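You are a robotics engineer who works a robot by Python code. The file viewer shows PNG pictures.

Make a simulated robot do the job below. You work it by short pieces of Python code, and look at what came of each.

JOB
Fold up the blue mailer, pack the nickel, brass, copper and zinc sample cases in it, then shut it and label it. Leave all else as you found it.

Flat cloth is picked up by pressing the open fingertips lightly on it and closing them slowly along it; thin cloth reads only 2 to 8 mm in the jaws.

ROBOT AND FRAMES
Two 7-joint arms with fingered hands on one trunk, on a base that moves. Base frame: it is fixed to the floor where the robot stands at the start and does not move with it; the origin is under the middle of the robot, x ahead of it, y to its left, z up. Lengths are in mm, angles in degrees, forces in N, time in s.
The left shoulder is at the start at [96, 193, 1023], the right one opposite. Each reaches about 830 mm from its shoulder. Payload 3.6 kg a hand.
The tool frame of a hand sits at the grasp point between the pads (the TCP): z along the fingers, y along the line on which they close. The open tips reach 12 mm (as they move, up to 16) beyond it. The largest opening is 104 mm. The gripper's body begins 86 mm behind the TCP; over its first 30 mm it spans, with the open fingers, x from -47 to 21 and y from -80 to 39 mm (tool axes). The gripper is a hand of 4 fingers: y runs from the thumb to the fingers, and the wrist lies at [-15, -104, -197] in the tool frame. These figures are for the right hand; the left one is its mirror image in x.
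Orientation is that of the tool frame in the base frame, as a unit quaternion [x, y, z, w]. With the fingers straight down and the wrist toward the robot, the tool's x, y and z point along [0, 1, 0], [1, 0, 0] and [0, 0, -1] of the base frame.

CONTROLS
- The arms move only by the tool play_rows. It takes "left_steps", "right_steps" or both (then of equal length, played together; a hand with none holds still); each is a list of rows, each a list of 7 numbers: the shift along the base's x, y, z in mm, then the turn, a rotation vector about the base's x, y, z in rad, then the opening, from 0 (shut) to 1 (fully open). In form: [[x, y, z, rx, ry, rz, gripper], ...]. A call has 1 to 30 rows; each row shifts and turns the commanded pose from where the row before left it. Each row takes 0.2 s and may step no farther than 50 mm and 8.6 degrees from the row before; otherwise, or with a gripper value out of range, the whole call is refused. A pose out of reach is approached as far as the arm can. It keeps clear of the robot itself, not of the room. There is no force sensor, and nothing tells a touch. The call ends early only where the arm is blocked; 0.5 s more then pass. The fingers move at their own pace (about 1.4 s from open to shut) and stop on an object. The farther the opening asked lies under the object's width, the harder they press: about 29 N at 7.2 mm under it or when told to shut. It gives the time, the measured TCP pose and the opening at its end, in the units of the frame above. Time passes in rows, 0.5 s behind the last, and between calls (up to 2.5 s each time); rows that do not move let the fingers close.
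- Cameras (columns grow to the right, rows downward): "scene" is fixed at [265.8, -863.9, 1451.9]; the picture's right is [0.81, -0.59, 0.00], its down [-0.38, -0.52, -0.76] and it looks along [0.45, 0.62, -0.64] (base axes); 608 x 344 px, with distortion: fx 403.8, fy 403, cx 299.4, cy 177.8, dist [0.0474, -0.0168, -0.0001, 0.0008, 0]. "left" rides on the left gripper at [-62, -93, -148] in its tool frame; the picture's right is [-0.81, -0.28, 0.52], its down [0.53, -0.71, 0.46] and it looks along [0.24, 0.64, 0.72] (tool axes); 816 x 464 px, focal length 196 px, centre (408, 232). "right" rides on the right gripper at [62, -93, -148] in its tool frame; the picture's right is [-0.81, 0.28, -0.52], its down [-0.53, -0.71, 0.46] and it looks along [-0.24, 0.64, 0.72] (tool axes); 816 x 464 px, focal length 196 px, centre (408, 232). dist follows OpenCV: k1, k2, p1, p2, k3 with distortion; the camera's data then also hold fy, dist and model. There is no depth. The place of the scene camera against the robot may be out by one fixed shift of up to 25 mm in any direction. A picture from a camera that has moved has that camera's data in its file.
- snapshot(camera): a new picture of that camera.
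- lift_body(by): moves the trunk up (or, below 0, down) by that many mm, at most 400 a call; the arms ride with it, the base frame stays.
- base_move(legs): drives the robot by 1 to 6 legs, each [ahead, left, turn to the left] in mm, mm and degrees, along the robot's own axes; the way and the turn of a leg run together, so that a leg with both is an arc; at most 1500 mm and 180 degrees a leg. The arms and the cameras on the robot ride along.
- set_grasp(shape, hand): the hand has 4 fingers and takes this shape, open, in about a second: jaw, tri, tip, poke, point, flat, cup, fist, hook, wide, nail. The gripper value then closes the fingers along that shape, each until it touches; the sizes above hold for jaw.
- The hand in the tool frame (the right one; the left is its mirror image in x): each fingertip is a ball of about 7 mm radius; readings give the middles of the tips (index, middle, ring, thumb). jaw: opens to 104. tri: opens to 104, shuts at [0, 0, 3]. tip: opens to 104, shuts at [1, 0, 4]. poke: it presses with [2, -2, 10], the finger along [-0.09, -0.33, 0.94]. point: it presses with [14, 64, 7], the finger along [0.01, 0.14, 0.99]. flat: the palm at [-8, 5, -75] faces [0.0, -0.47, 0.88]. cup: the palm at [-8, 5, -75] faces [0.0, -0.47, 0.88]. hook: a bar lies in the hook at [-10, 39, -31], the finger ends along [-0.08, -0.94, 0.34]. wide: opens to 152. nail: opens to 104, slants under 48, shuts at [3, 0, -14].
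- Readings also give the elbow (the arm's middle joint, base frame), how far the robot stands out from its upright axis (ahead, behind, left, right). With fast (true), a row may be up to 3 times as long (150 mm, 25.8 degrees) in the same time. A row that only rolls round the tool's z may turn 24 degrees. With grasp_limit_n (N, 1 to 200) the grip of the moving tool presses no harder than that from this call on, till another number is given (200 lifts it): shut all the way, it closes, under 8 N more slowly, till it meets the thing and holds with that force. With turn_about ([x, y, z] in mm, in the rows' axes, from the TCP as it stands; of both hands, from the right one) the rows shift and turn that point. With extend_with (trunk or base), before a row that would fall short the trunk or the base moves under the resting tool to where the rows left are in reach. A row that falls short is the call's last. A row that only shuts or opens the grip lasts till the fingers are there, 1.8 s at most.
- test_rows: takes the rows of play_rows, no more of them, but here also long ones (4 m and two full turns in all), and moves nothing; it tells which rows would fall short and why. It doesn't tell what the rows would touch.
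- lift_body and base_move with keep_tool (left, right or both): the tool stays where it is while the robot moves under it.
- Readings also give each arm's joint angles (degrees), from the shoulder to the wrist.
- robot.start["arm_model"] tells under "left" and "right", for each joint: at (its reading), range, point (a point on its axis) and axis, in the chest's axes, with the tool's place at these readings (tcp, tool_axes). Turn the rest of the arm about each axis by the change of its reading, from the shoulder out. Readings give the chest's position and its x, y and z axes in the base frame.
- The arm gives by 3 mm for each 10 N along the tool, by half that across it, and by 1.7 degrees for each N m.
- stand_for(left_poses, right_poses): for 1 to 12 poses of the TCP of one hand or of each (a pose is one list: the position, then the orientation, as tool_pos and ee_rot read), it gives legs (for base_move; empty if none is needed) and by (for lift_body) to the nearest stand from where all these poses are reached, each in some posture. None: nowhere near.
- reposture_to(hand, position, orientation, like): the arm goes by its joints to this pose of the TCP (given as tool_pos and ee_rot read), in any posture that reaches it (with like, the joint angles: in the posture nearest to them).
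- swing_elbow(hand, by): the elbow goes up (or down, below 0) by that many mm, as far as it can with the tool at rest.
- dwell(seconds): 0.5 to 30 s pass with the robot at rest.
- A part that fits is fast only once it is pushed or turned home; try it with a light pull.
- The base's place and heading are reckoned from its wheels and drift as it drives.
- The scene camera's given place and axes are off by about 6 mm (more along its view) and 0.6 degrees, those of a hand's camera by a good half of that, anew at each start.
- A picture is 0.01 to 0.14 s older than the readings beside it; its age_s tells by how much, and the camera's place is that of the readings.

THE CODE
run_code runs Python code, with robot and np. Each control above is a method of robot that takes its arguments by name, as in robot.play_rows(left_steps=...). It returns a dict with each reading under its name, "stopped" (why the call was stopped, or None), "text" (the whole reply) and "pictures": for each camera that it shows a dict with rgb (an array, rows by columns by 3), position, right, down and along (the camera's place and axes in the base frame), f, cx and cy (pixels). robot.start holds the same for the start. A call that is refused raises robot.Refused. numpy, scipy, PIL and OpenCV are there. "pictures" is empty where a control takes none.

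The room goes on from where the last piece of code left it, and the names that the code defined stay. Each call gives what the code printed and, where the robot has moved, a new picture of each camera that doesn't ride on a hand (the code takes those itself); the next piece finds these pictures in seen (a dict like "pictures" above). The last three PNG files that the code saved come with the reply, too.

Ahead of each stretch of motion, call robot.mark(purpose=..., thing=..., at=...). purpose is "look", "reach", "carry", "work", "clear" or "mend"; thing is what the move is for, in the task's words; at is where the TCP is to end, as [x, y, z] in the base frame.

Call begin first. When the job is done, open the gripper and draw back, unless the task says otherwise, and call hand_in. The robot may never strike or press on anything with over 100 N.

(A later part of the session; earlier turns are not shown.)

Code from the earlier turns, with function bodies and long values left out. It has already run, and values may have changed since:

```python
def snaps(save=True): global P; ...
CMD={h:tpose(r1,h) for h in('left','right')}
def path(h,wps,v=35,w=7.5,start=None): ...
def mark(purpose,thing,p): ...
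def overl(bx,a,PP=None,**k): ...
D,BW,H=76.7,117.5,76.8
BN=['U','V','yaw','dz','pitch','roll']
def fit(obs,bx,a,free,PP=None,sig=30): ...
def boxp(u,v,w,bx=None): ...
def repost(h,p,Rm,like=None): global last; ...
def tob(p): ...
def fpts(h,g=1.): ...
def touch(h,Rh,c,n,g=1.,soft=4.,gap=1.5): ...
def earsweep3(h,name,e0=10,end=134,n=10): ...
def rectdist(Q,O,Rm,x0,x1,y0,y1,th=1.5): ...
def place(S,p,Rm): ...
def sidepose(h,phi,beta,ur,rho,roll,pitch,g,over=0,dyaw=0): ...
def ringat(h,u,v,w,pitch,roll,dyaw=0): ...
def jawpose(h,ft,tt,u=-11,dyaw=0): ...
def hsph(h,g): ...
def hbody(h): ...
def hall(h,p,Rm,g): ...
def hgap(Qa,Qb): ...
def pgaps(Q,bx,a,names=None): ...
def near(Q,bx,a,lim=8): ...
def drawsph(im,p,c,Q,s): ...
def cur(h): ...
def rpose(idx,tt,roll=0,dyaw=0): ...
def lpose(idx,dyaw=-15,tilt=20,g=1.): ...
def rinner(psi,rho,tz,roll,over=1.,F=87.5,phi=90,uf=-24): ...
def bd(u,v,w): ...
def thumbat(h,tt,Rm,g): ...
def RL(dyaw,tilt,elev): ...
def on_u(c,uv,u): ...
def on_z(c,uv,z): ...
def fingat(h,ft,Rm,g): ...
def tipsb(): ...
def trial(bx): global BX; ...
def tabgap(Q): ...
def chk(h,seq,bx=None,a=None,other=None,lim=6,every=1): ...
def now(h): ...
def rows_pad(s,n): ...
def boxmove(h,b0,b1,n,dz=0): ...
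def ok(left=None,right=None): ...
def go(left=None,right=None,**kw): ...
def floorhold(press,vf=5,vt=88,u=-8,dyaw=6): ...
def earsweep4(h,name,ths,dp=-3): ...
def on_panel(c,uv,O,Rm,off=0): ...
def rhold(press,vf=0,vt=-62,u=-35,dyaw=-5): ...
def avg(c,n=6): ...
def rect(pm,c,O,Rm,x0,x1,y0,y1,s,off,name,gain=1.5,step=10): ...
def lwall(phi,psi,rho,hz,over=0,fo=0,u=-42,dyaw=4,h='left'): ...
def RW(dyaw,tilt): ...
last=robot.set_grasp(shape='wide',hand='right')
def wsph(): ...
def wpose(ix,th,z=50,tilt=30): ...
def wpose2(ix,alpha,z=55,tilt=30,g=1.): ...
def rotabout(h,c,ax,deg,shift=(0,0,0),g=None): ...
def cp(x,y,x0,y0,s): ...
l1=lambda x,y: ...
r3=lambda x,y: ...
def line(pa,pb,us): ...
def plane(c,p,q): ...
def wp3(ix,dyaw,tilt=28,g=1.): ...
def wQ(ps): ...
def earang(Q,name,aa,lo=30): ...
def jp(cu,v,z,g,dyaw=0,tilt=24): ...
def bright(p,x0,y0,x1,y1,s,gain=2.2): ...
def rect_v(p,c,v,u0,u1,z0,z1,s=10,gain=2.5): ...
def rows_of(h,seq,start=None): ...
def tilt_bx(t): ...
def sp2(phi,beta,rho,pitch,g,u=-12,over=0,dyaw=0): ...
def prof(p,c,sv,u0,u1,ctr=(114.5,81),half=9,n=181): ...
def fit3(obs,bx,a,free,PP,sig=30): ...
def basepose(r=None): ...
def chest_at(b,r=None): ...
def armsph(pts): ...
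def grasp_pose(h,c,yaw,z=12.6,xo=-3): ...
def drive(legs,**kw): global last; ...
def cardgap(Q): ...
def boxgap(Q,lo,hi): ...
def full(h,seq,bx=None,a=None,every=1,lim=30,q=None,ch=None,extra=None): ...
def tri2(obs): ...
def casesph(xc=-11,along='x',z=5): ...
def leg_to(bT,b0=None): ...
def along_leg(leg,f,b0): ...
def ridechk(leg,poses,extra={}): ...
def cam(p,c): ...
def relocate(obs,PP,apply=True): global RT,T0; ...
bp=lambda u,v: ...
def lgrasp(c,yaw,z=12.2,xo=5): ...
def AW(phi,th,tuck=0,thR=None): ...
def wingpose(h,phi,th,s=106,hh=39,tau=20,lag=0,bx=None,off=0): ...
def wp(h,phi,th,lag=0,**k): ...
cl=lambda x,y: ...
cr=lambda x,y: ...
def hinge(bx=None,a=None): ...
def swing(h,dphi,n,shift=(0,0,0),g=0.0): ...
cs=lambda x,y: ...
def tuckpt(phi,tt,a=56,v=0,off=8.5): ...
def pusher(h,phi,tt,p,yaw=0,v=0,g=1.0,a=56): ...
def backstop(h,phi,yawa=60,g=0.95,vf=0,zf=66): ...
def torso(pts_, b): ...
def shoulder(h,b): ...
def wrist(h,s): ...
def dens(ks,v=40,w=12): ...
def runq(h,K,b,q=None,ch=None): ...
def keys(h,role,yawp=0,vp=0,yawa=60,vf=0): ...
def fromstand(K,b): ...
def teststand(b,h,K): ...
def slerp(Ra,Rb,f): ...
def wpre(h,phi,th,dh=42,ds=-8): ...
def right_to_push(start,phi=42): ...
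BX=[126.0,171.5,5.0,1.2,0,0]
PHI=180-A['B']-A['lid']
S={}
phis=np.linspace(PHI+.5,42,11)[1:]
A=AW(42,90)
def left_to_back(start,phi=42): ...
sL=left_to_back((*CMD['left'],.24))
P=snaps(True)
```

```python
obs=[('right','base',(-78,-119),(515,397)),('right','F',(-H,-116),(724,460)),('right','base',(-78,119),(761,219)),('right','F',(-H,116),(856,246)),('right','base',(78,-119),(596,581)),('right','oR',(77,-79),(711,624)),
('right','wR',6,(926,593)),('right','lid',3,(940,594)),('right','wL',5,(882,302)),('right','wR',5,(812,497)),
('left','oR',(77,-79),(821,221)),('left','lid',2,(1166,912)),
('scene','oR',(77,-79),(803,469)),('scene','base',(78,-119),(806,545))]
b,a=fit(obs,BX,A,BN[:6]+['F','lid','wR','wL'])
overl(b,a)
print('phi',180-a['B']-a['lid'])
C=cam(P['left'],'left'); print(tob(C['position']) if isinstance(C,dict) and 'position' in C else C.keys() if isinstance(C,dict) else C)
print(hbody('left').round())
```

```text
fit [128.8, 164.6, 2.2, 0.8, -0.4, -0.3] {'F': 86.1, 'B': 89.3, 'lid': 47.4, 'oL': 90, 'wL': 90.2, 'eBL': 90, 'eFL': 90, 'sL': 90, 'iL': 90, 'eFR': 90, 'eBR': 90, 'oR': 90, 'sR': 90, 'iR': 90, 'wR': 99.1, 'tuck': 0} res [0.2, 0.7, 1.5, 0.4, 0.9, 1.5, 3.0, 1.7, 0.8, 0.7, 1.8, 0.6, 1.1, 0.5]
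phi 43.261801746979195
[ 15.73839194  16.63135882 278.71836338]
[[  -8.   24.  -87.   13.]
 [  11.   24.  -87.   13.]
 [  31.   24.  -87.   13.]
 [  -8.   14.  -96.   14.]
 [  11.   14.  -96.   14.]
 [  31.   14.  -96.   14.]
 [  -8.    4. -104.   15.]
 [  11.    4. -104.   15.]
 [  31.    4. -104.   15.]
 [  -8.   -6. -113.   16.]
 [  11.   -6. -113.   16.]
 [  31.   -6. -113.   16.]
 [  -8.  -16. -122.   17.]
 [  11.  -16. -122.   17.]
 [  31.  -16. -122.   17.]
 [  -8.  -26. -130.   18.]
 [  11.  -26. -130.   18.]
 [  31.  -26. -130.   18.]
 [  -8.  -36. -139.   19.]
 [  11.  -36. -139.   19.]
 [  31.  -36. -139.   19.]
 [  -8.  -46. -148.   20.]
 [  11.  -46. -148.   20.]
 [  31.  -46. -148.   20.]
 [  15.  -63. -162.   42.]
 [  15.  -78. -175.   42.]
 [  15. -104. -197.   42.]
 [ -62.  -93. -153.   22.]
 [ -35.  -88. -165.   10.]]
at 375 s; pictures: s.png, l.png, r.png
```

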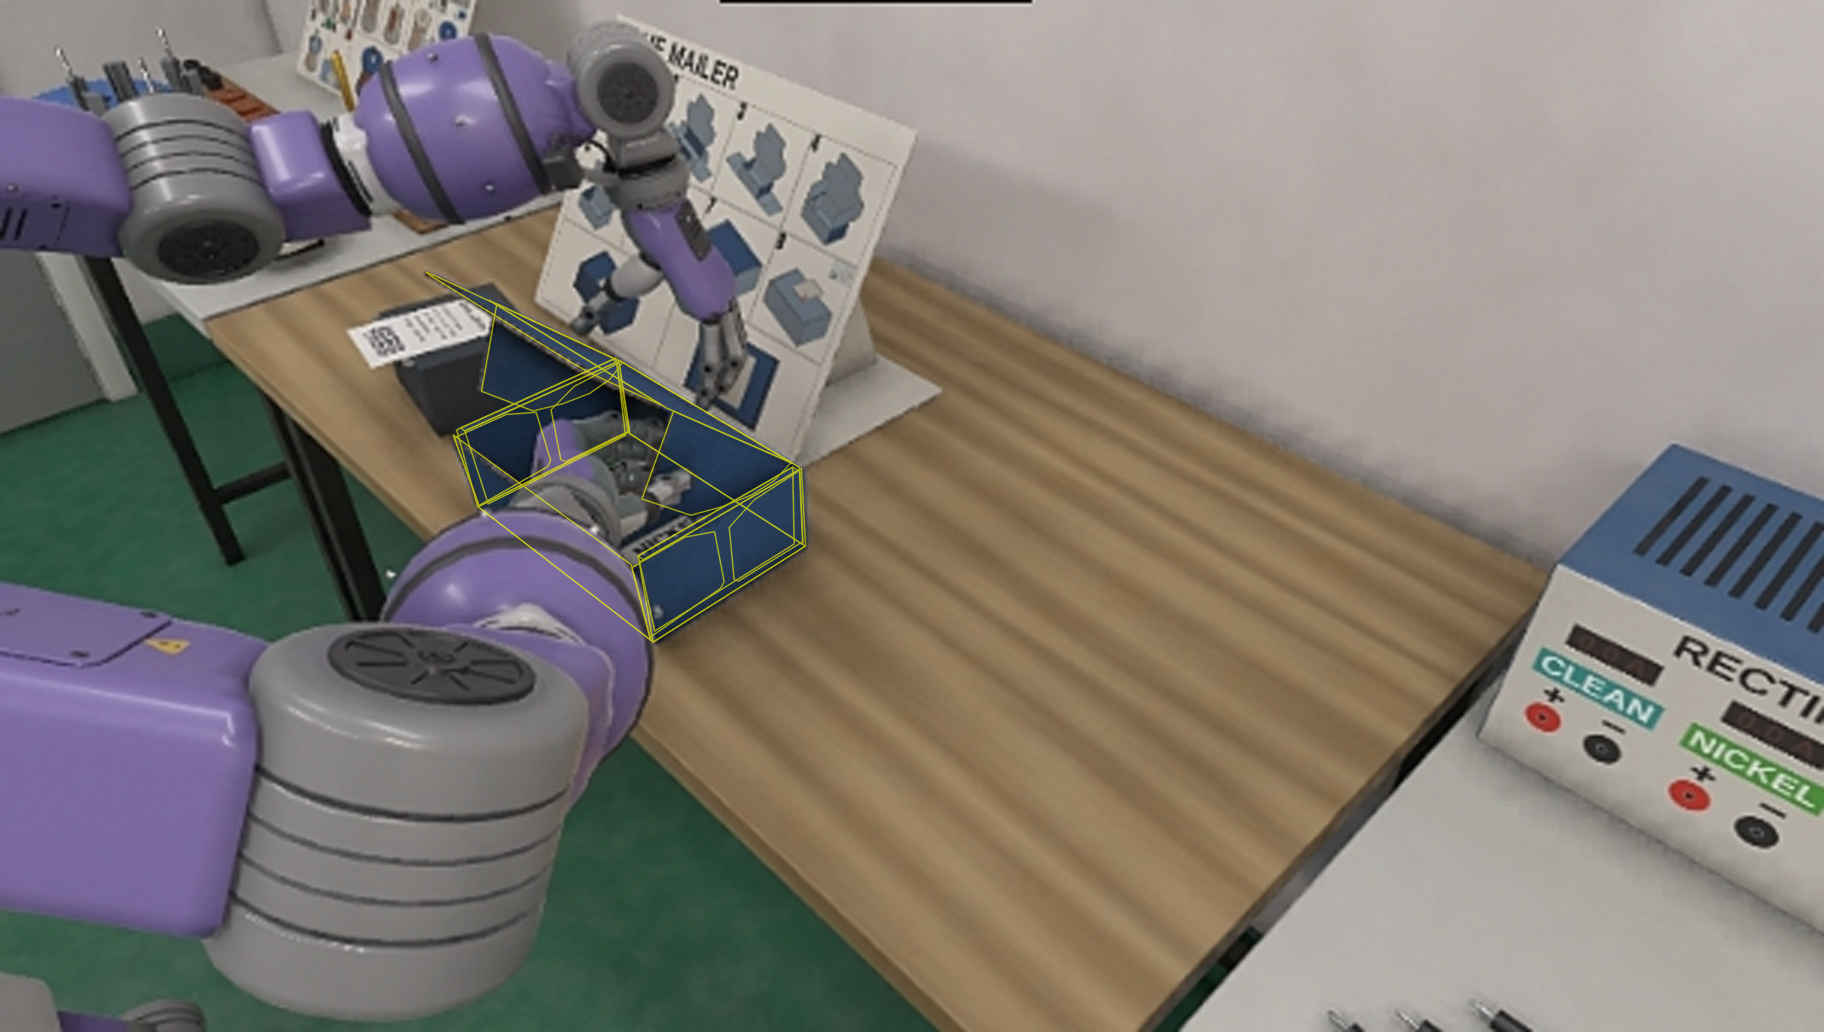

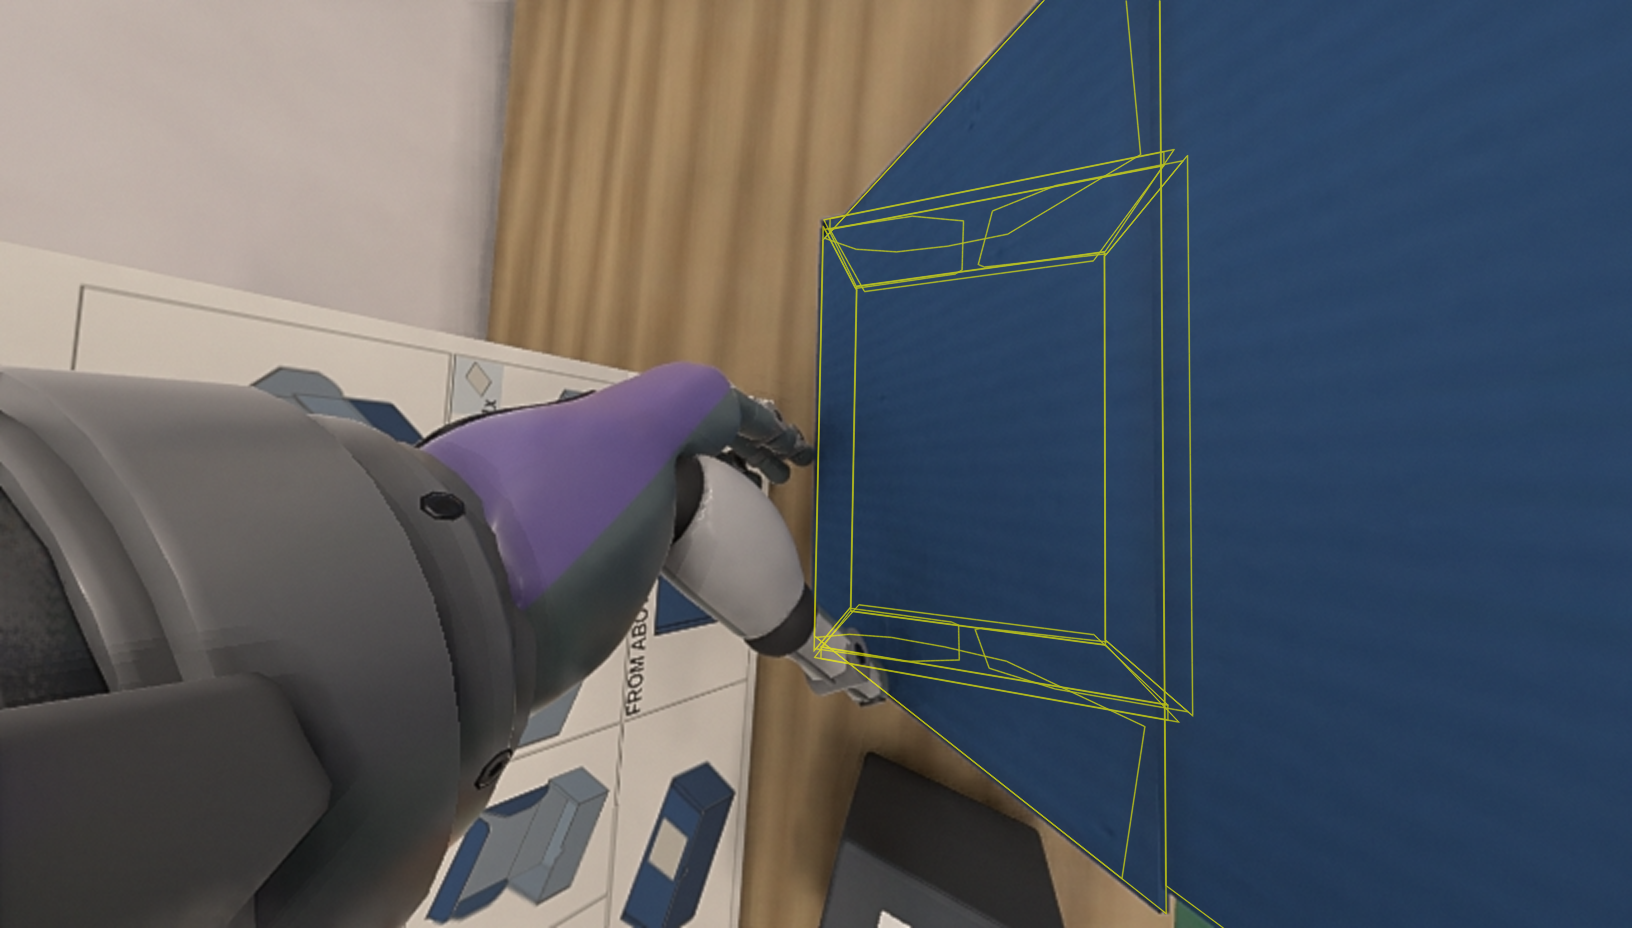

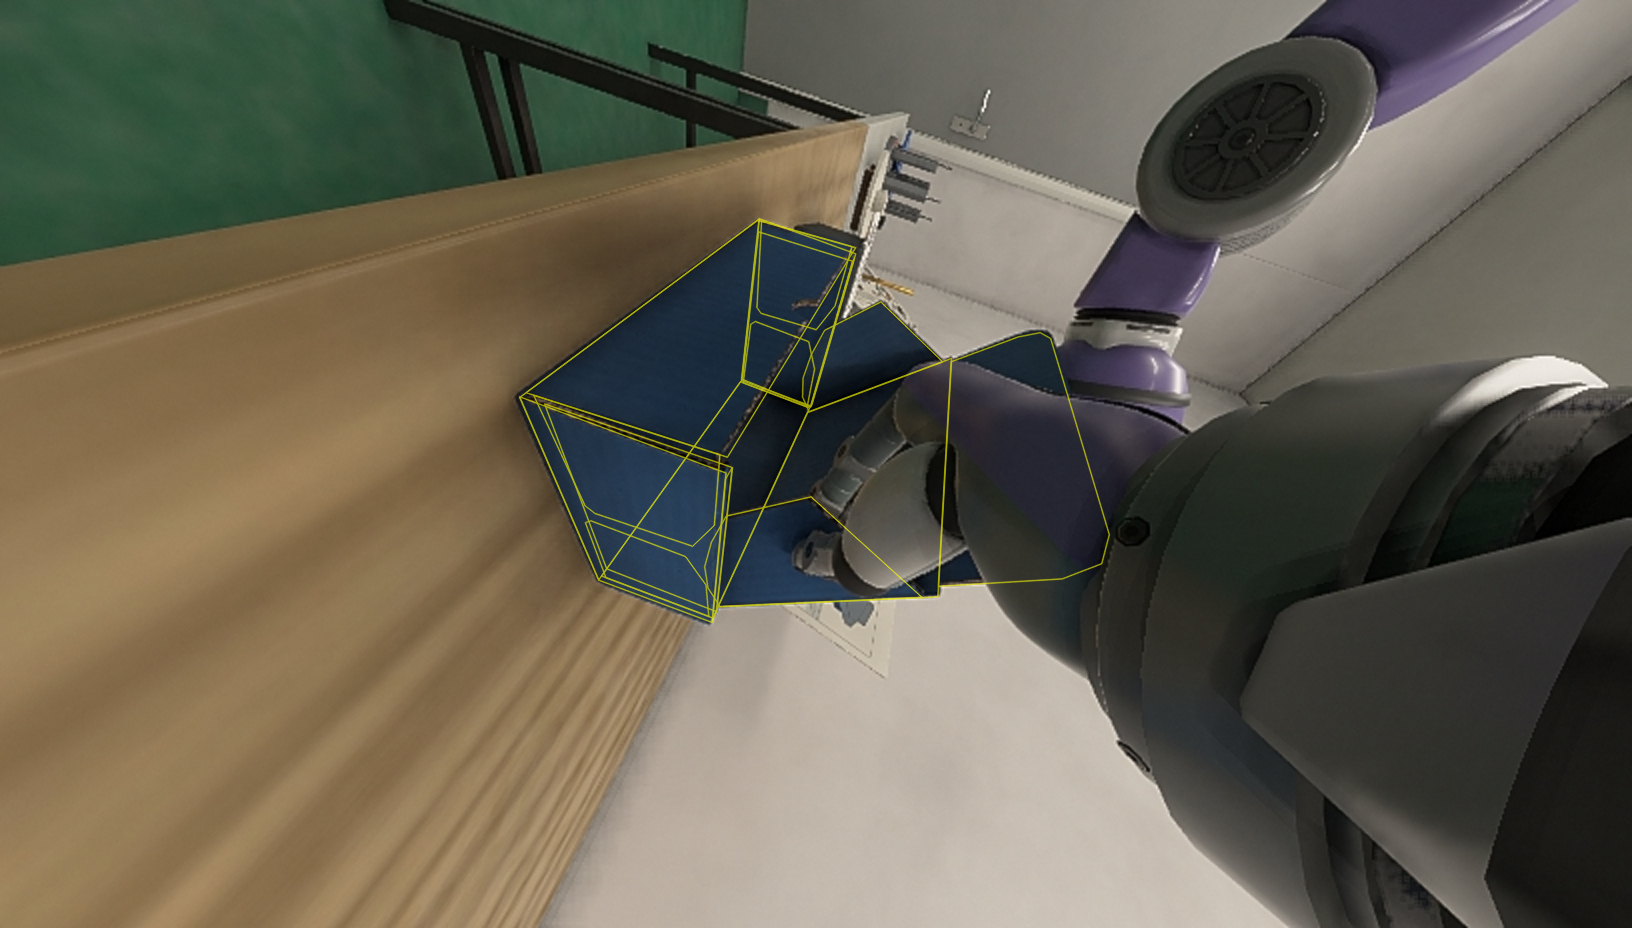

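```python
BX=[128.8,164.6,2.2,1.0,0,0]; A=dict(a)
pb,Rb,gb,pit,thl=backstop('left',34,vf=-10); print(tob(pb).round(),pit,thl)
sR=[(p+bd(0,-4,0)*min(1,(i+1)/3),Rm,0.0) for i,(p,Rm,g) in enumerate(swing('right',7,4))]
print([tob(s[0]).round() for s in sR])
sL=path('left',[(pb+bd(4,2,10),Rb,gb,3),(pb,Rb,gb,3)])
aa=[AW(f,91) for f in(41.5,39.8,38,36.3,36.3,36.3)]
chk('left',sL,a=aa,lim=8); chk('right',sR,a=aa,lim=8)
print(ok(sL,sR))
```

```text
[67. 36. 93.] -25.033901160706723 [51. 82. -9.]
[array([ -29., -102.,  118.]), array([ -30., -103.,  115.]), array([ -31., -104.,  112.]), array([ -32., -104.,  109.])]
    left 0 {'B': 4.0, 'lid': 4.1}
    left 1 {'B': 4.5, 'lid': 4.7}
    left 2 {'B': 4.4, 'lid': 4.8}
    left 3 {'B': 3.9, 'lid': 5.3}
    left 4 {'B': 2.6, 'lid': 2.3}
    left 5 {'B': 0.5, 'lid': -2.1}
    right 0 {'lid': 7.4, 'wR': -5.2}
    right 1 {'lid': 7.5, 'wR': -3.9}
    right 2 {'lid': 7.4, 'wR': -2.5}
    right 3 {'lid': 7.5, 'wR': -2.5}
True
at 375 s; pictures: scene
```

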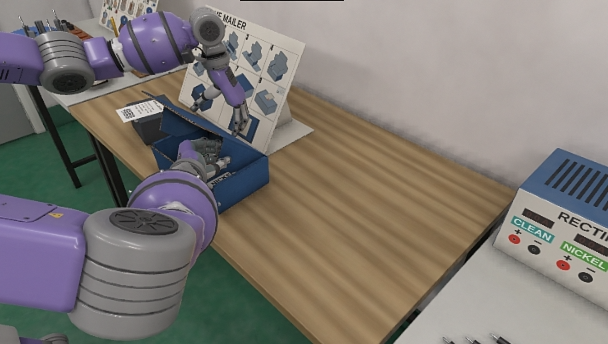

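```python
mark('work','lid of the blue mailer',sL[-1][0])
r=go(left=sL,right=sR)
A=AW(36.3,91)
P=snaps(True); overl(BX,A)
```

```text
left err [-2.1  0.   2.1] w 93.9 [[87.1, -10.5, 68.1], [98.5, -0.4, 67.6], [115.8, 6.1, 70.7], [38.1, 82.3, 118.1]]
  right err [-0.8  0.2 -0.1] w 0.0 [[-31.4, -99.5, 103.5], [-28.3, -102.5, 118.5], [-28.2, -103.2, 134.9], [-31.1, -112.8, 107.5]]
  t 376.2 None []
at 376 s; pictures: scene, s.png, l.png, r.png
```

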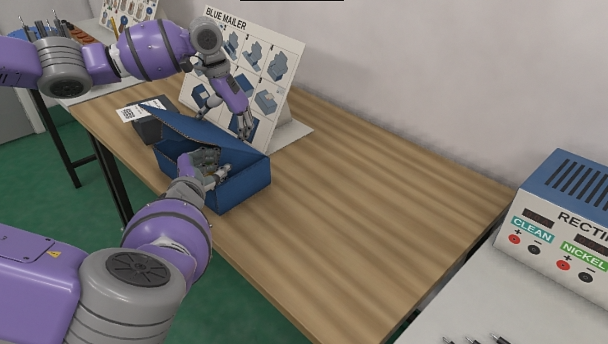

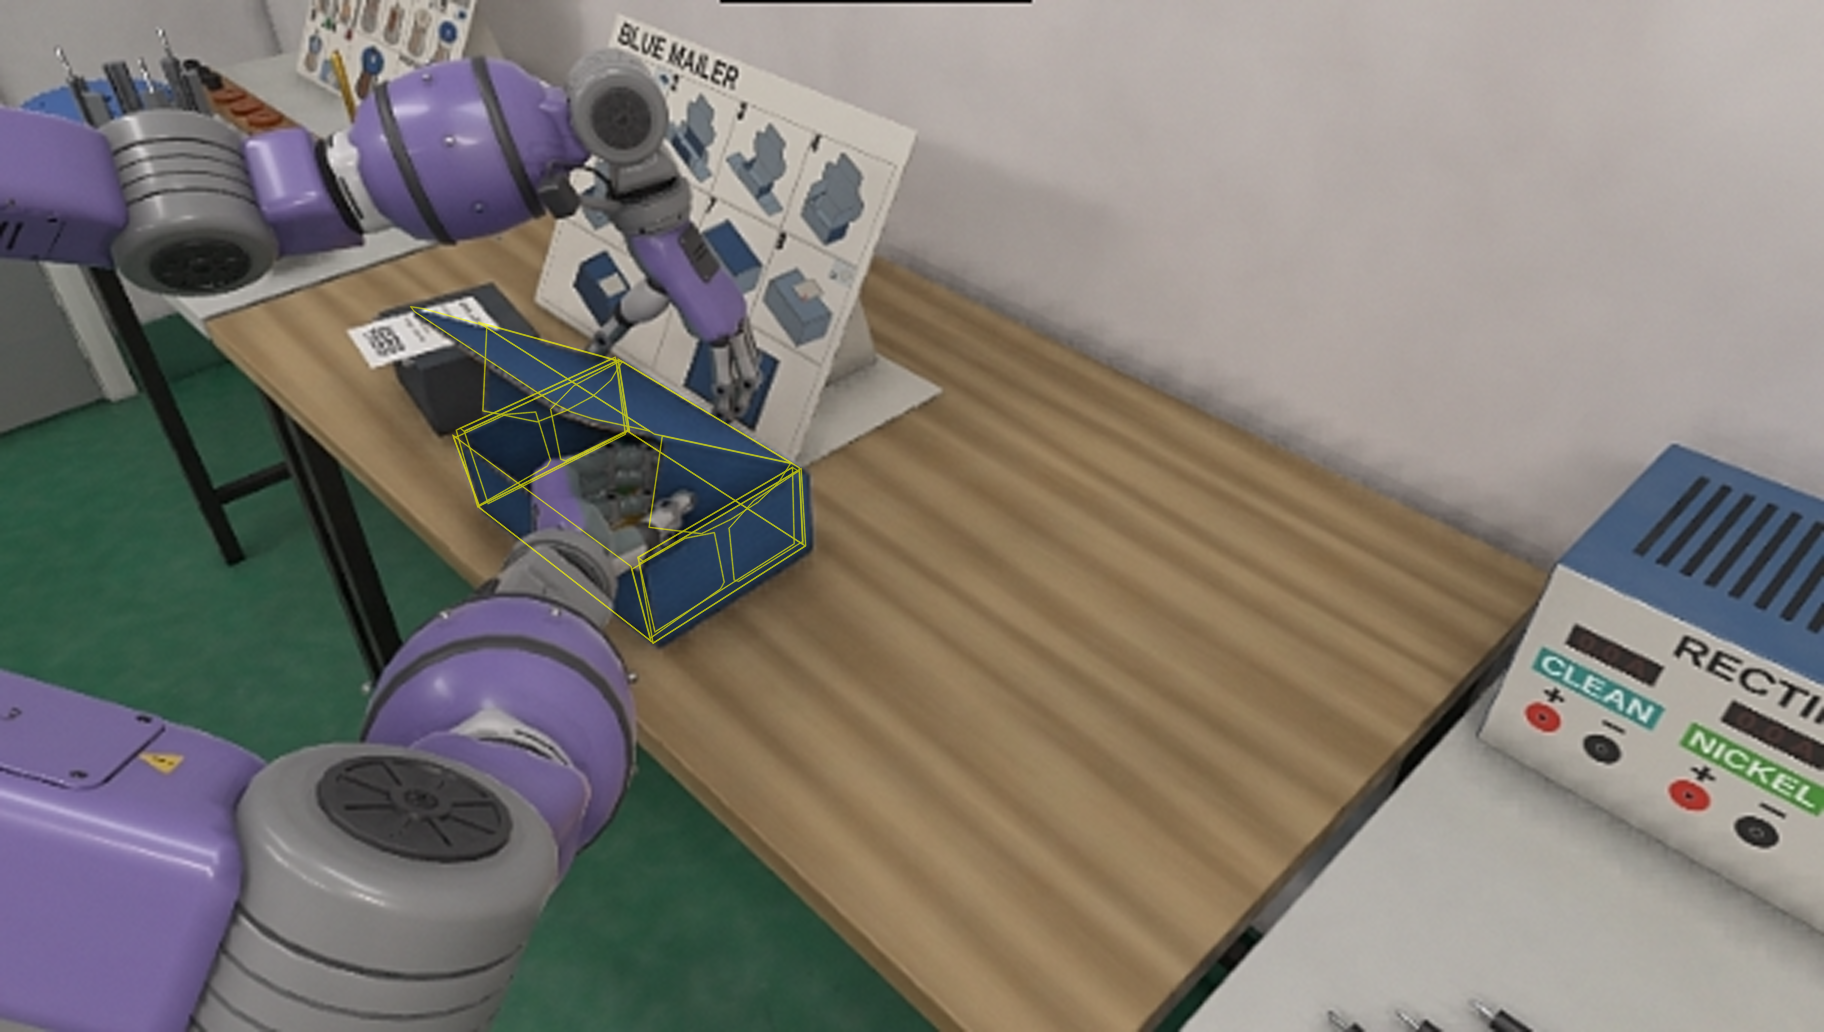

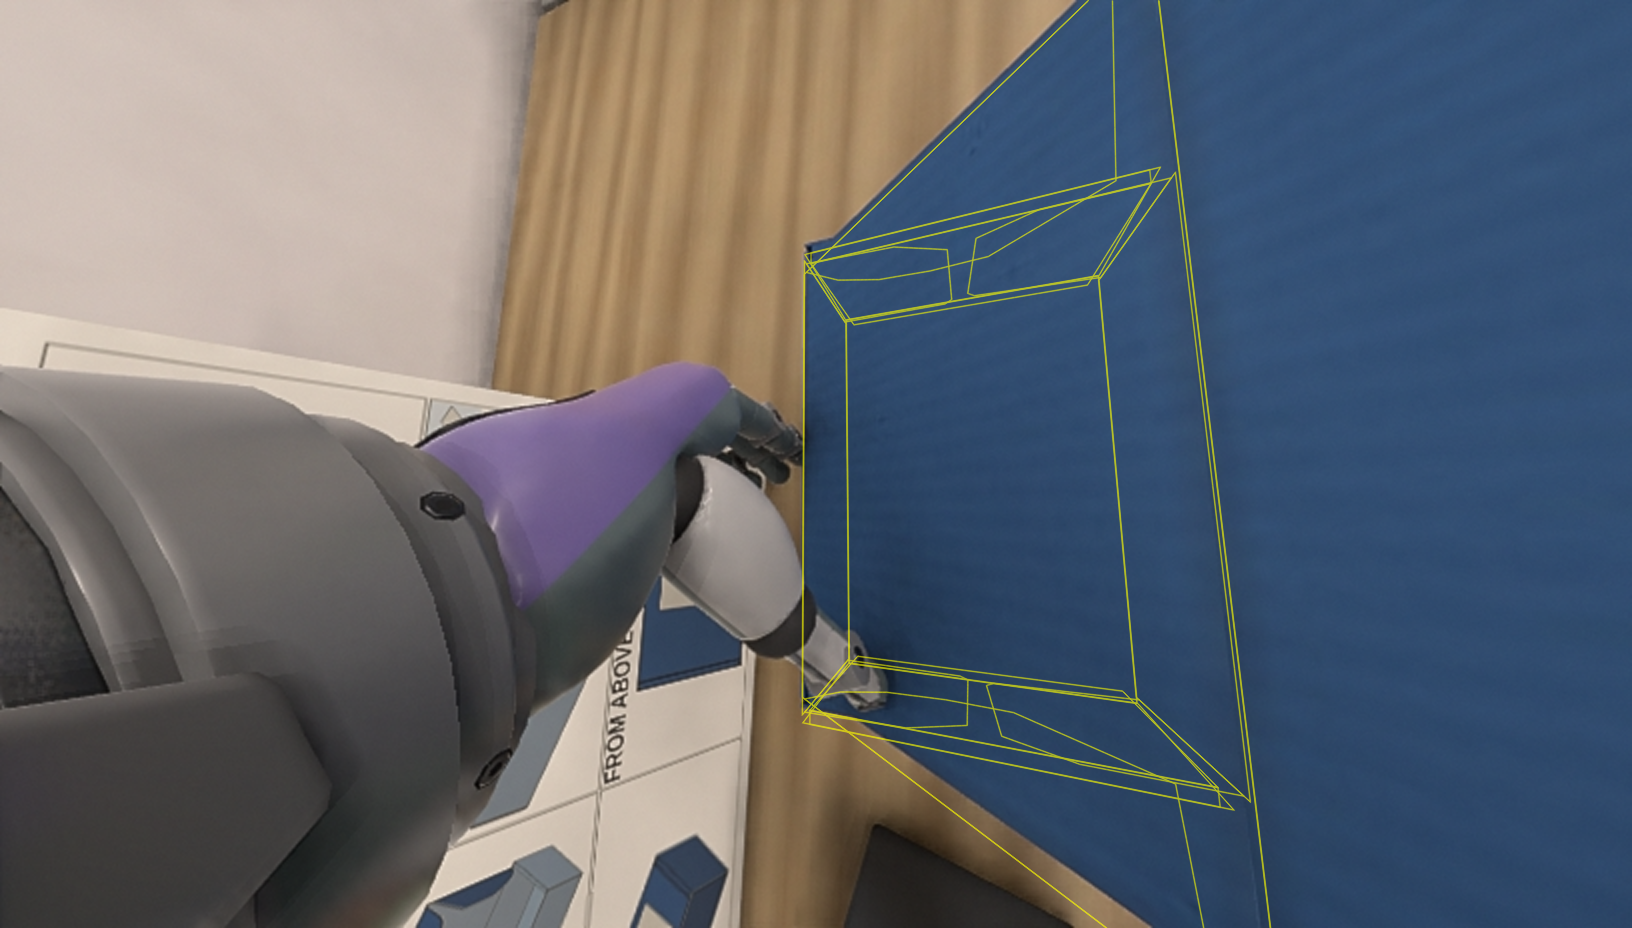

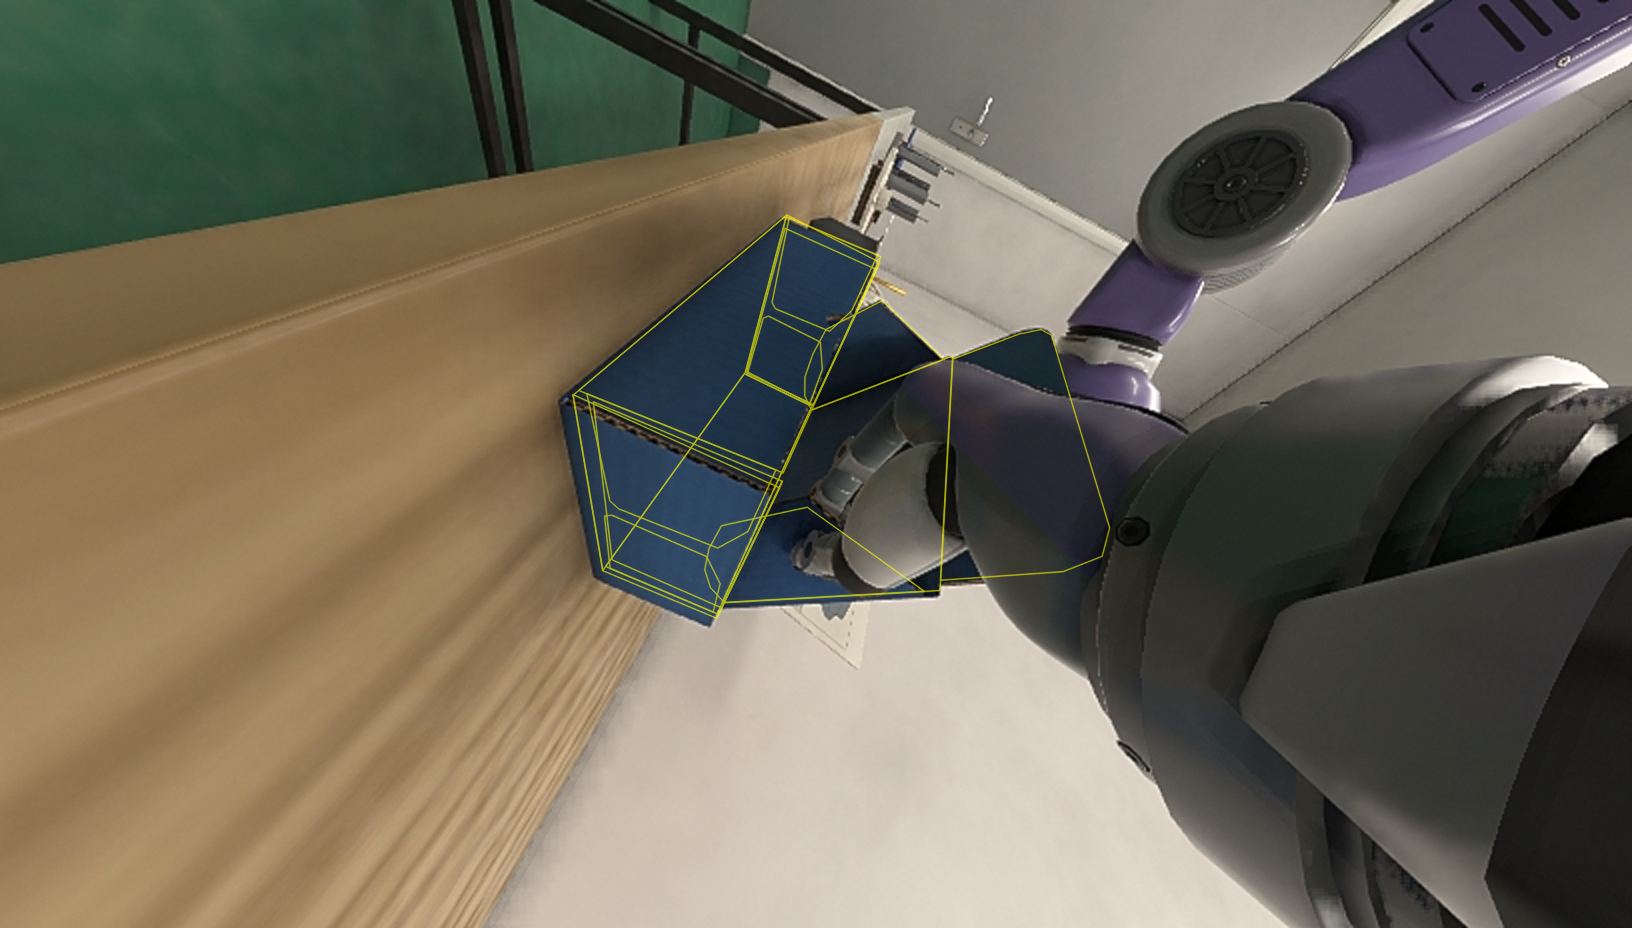

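```python
mark('reach','tuck flap of the blue mailer',pusher('right',36,0,55,0,-8,1.0)[0])
r=go(right=[(*CMD['right'],.24)])
P=snaps(True); overl([BX[0],BX[1]-4]+BX[2:],A)
```

```text
left err [-2.7 -0.2  1.2] w 92.9 [[82.3, -9.9, 66.3], [97.6, -0.9, 66.8], [115.0, 5.4, 69.9], [38.1, 81.8, 117.8]]
  right err [-0.3  0.4  0.3] w 24.8 [[-30.7, -85.7, 101.9], [-26.8, -85.2, 118.0], [-28.4, -84.2, 135.5], [-28.7, -125.1, 107.3]]
  t 377.8 None []
at 378 s; pictures: scene, s.png, l.png, r.png
```

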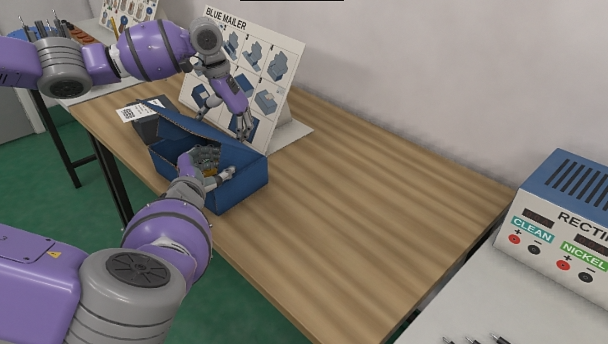

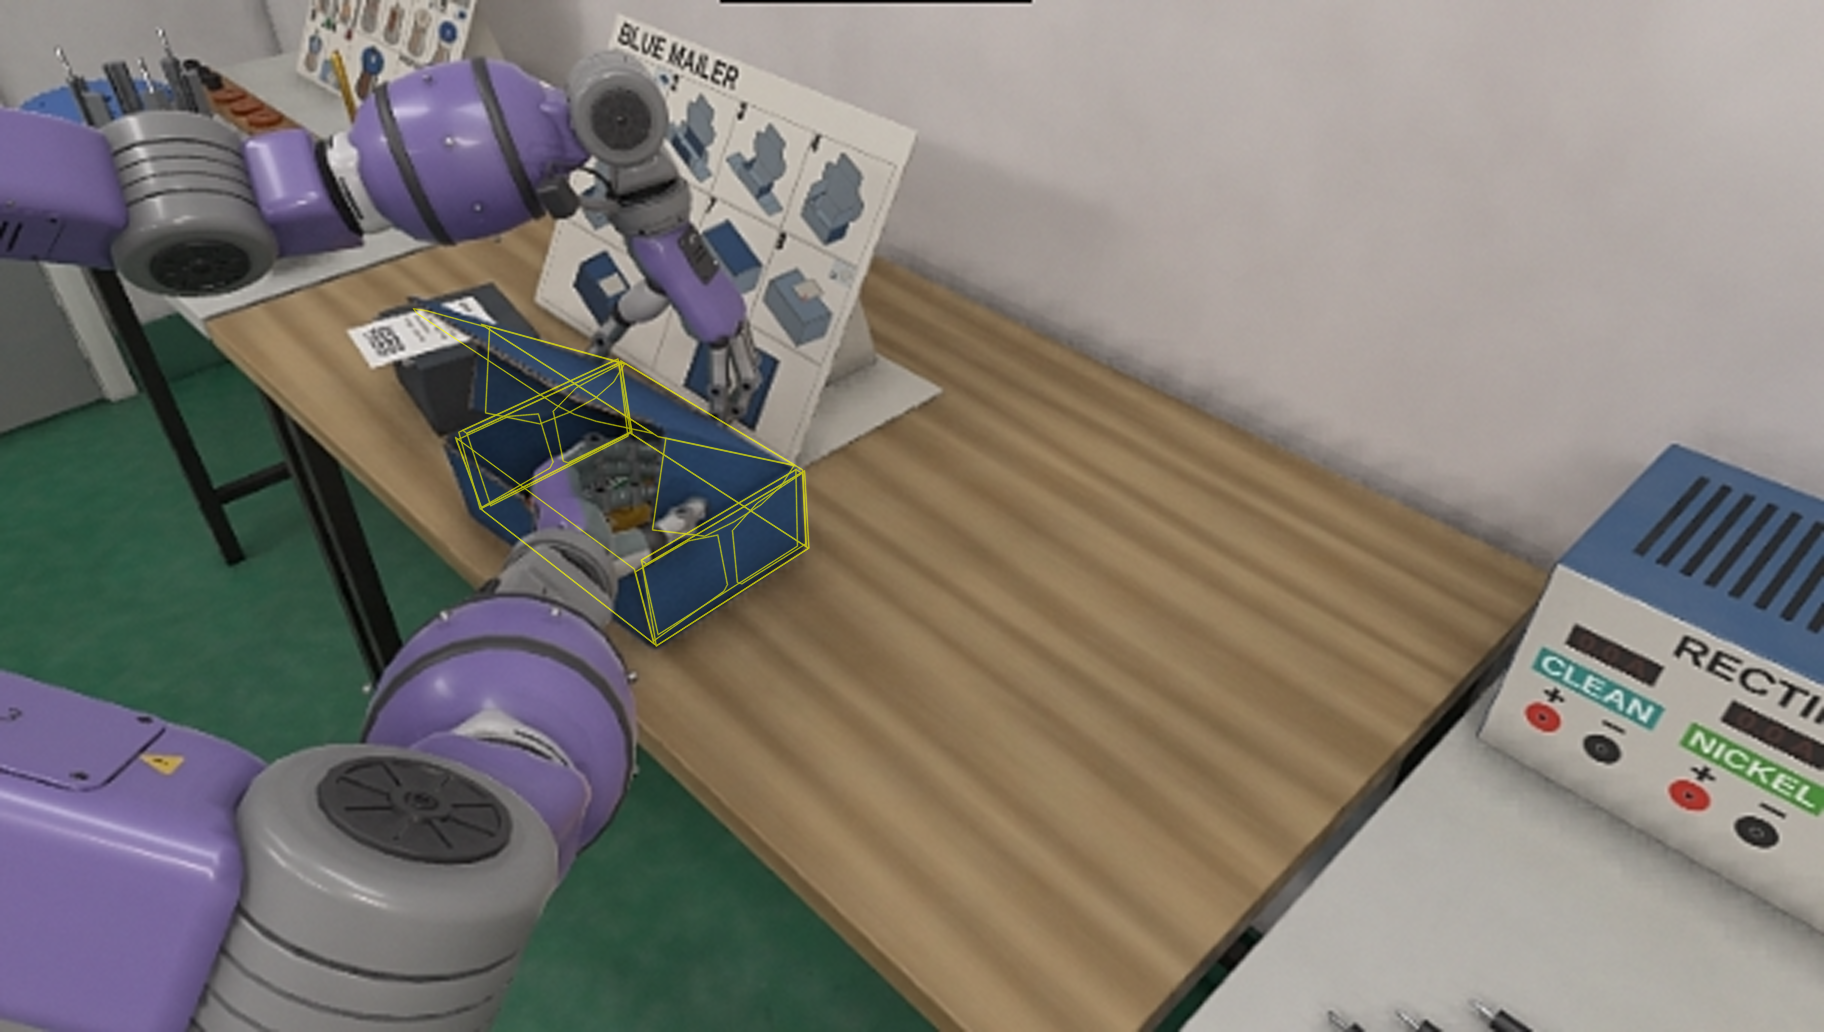

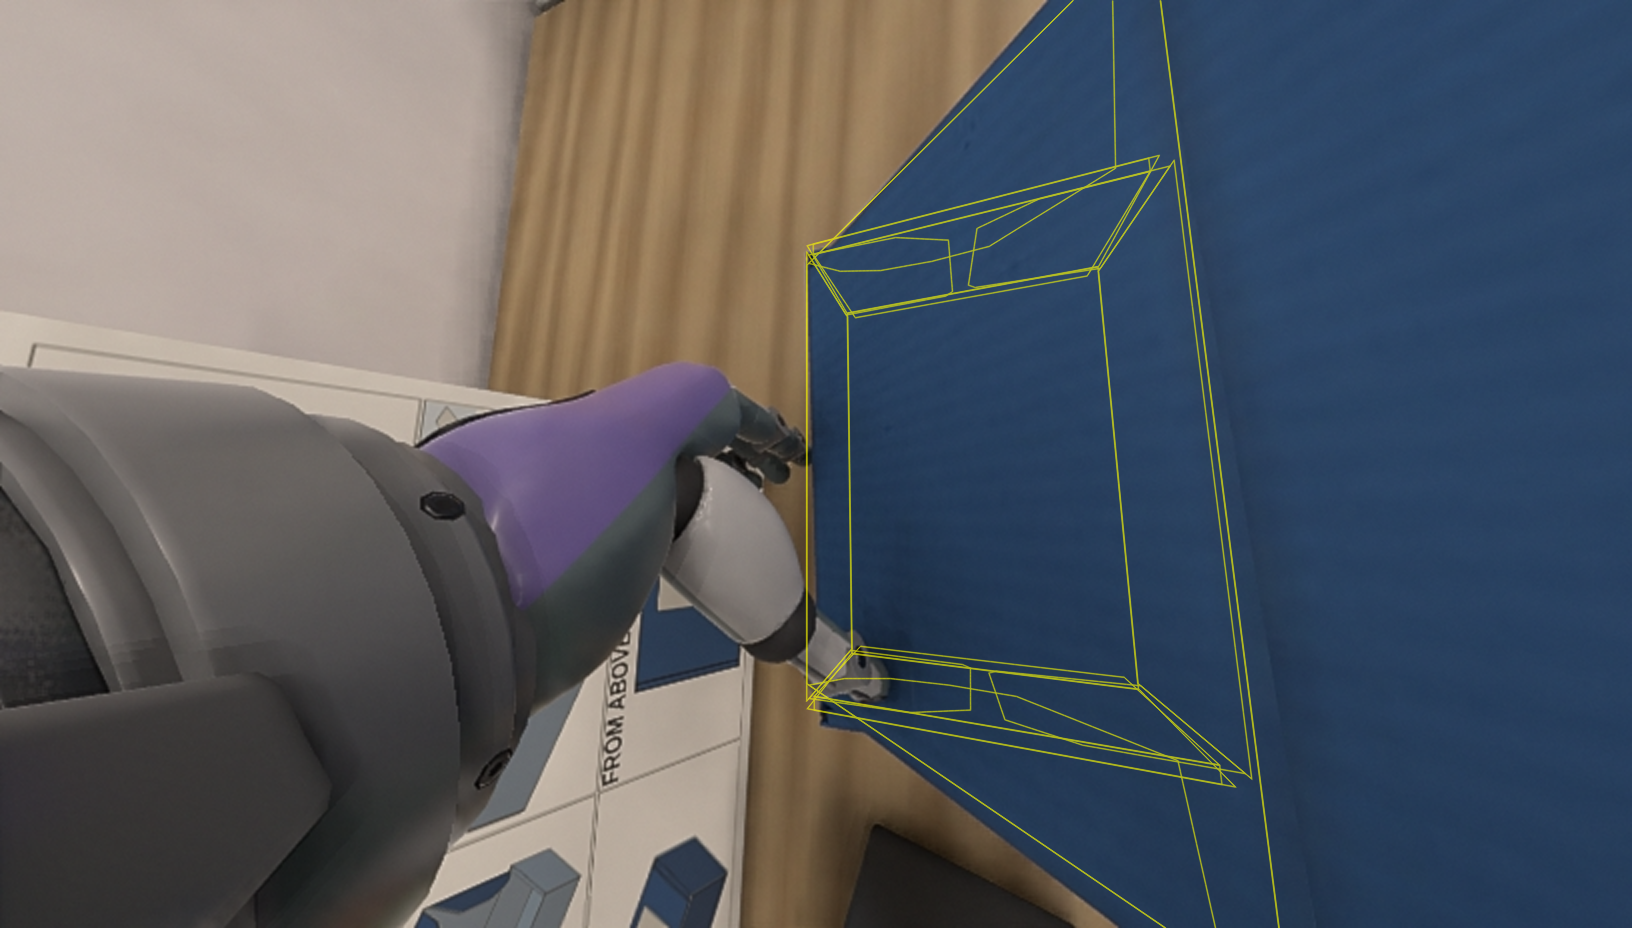

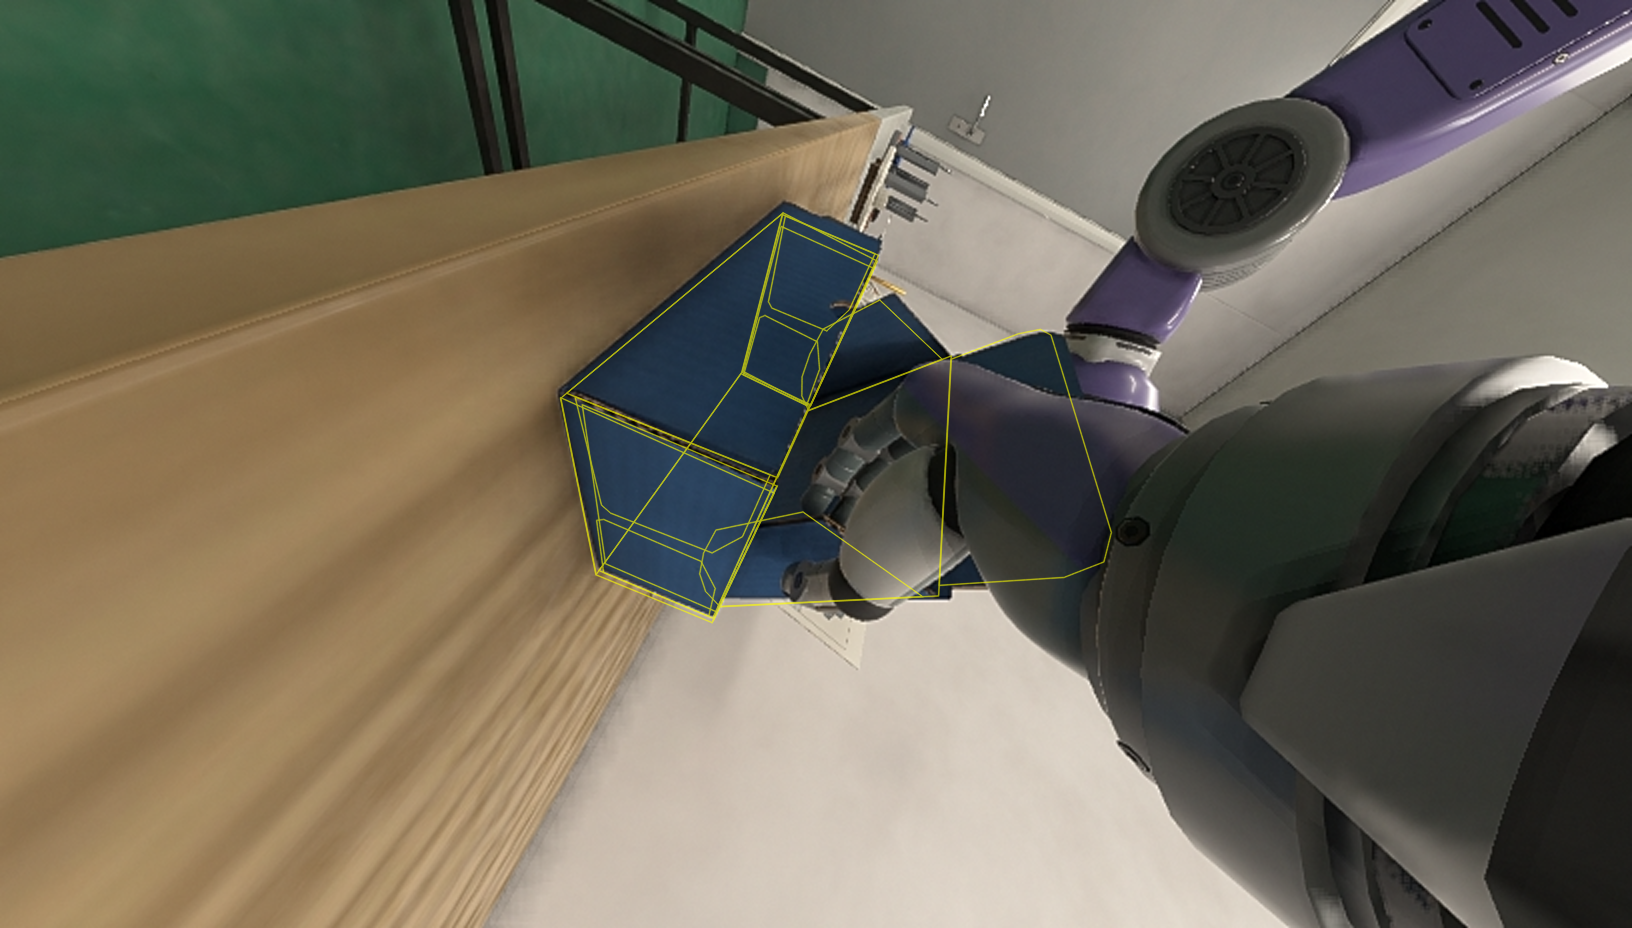

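```python
Pprev=P
P=snaps(True)
obs=[('right','base',(-78,-119),(558,392)),('right','F',(-H,-116),(770,482)),('right','base',(-78,119),(783,201)),('right','F',(-H,116),(881,238)),('right','base',(78,-119),(596,568)),
('right','lid',3,(951,599)),('right','wL',5,(893,295)),
('left','oL',(77,79),(820,725)),('left','oR',(77,-79),(807,250))]
b,a=fit(obs,BX,A,BN[:3]+['F','lid'],PP=Pprev); print('phi',180-a['B']-a['lid'])
overl(b,a)
```

```text
fit [124.1, 163.3, 3.7, 1.0, 0.0, 0.0] {'F': 88.5, 'B': 89.3, 'lid': 51.0, 'oL': 90, 'wL': 91, 'eBL': 90, 'eFL': 90, 'sL': 90, 'iL': 90, 'eFR': 90, 'eBR': 90, 'oR': 90, 'sR': 90, 'iR': 90, 'wR': 91, 'tuck': 0} res [0.3, 3.0, 2.1, 5.1, 1.7, 2.0, 0.7, 0.9, 1.1]
phi 39.67474796858856
at 378 s; pictures: s.png, l.png, r.png
```

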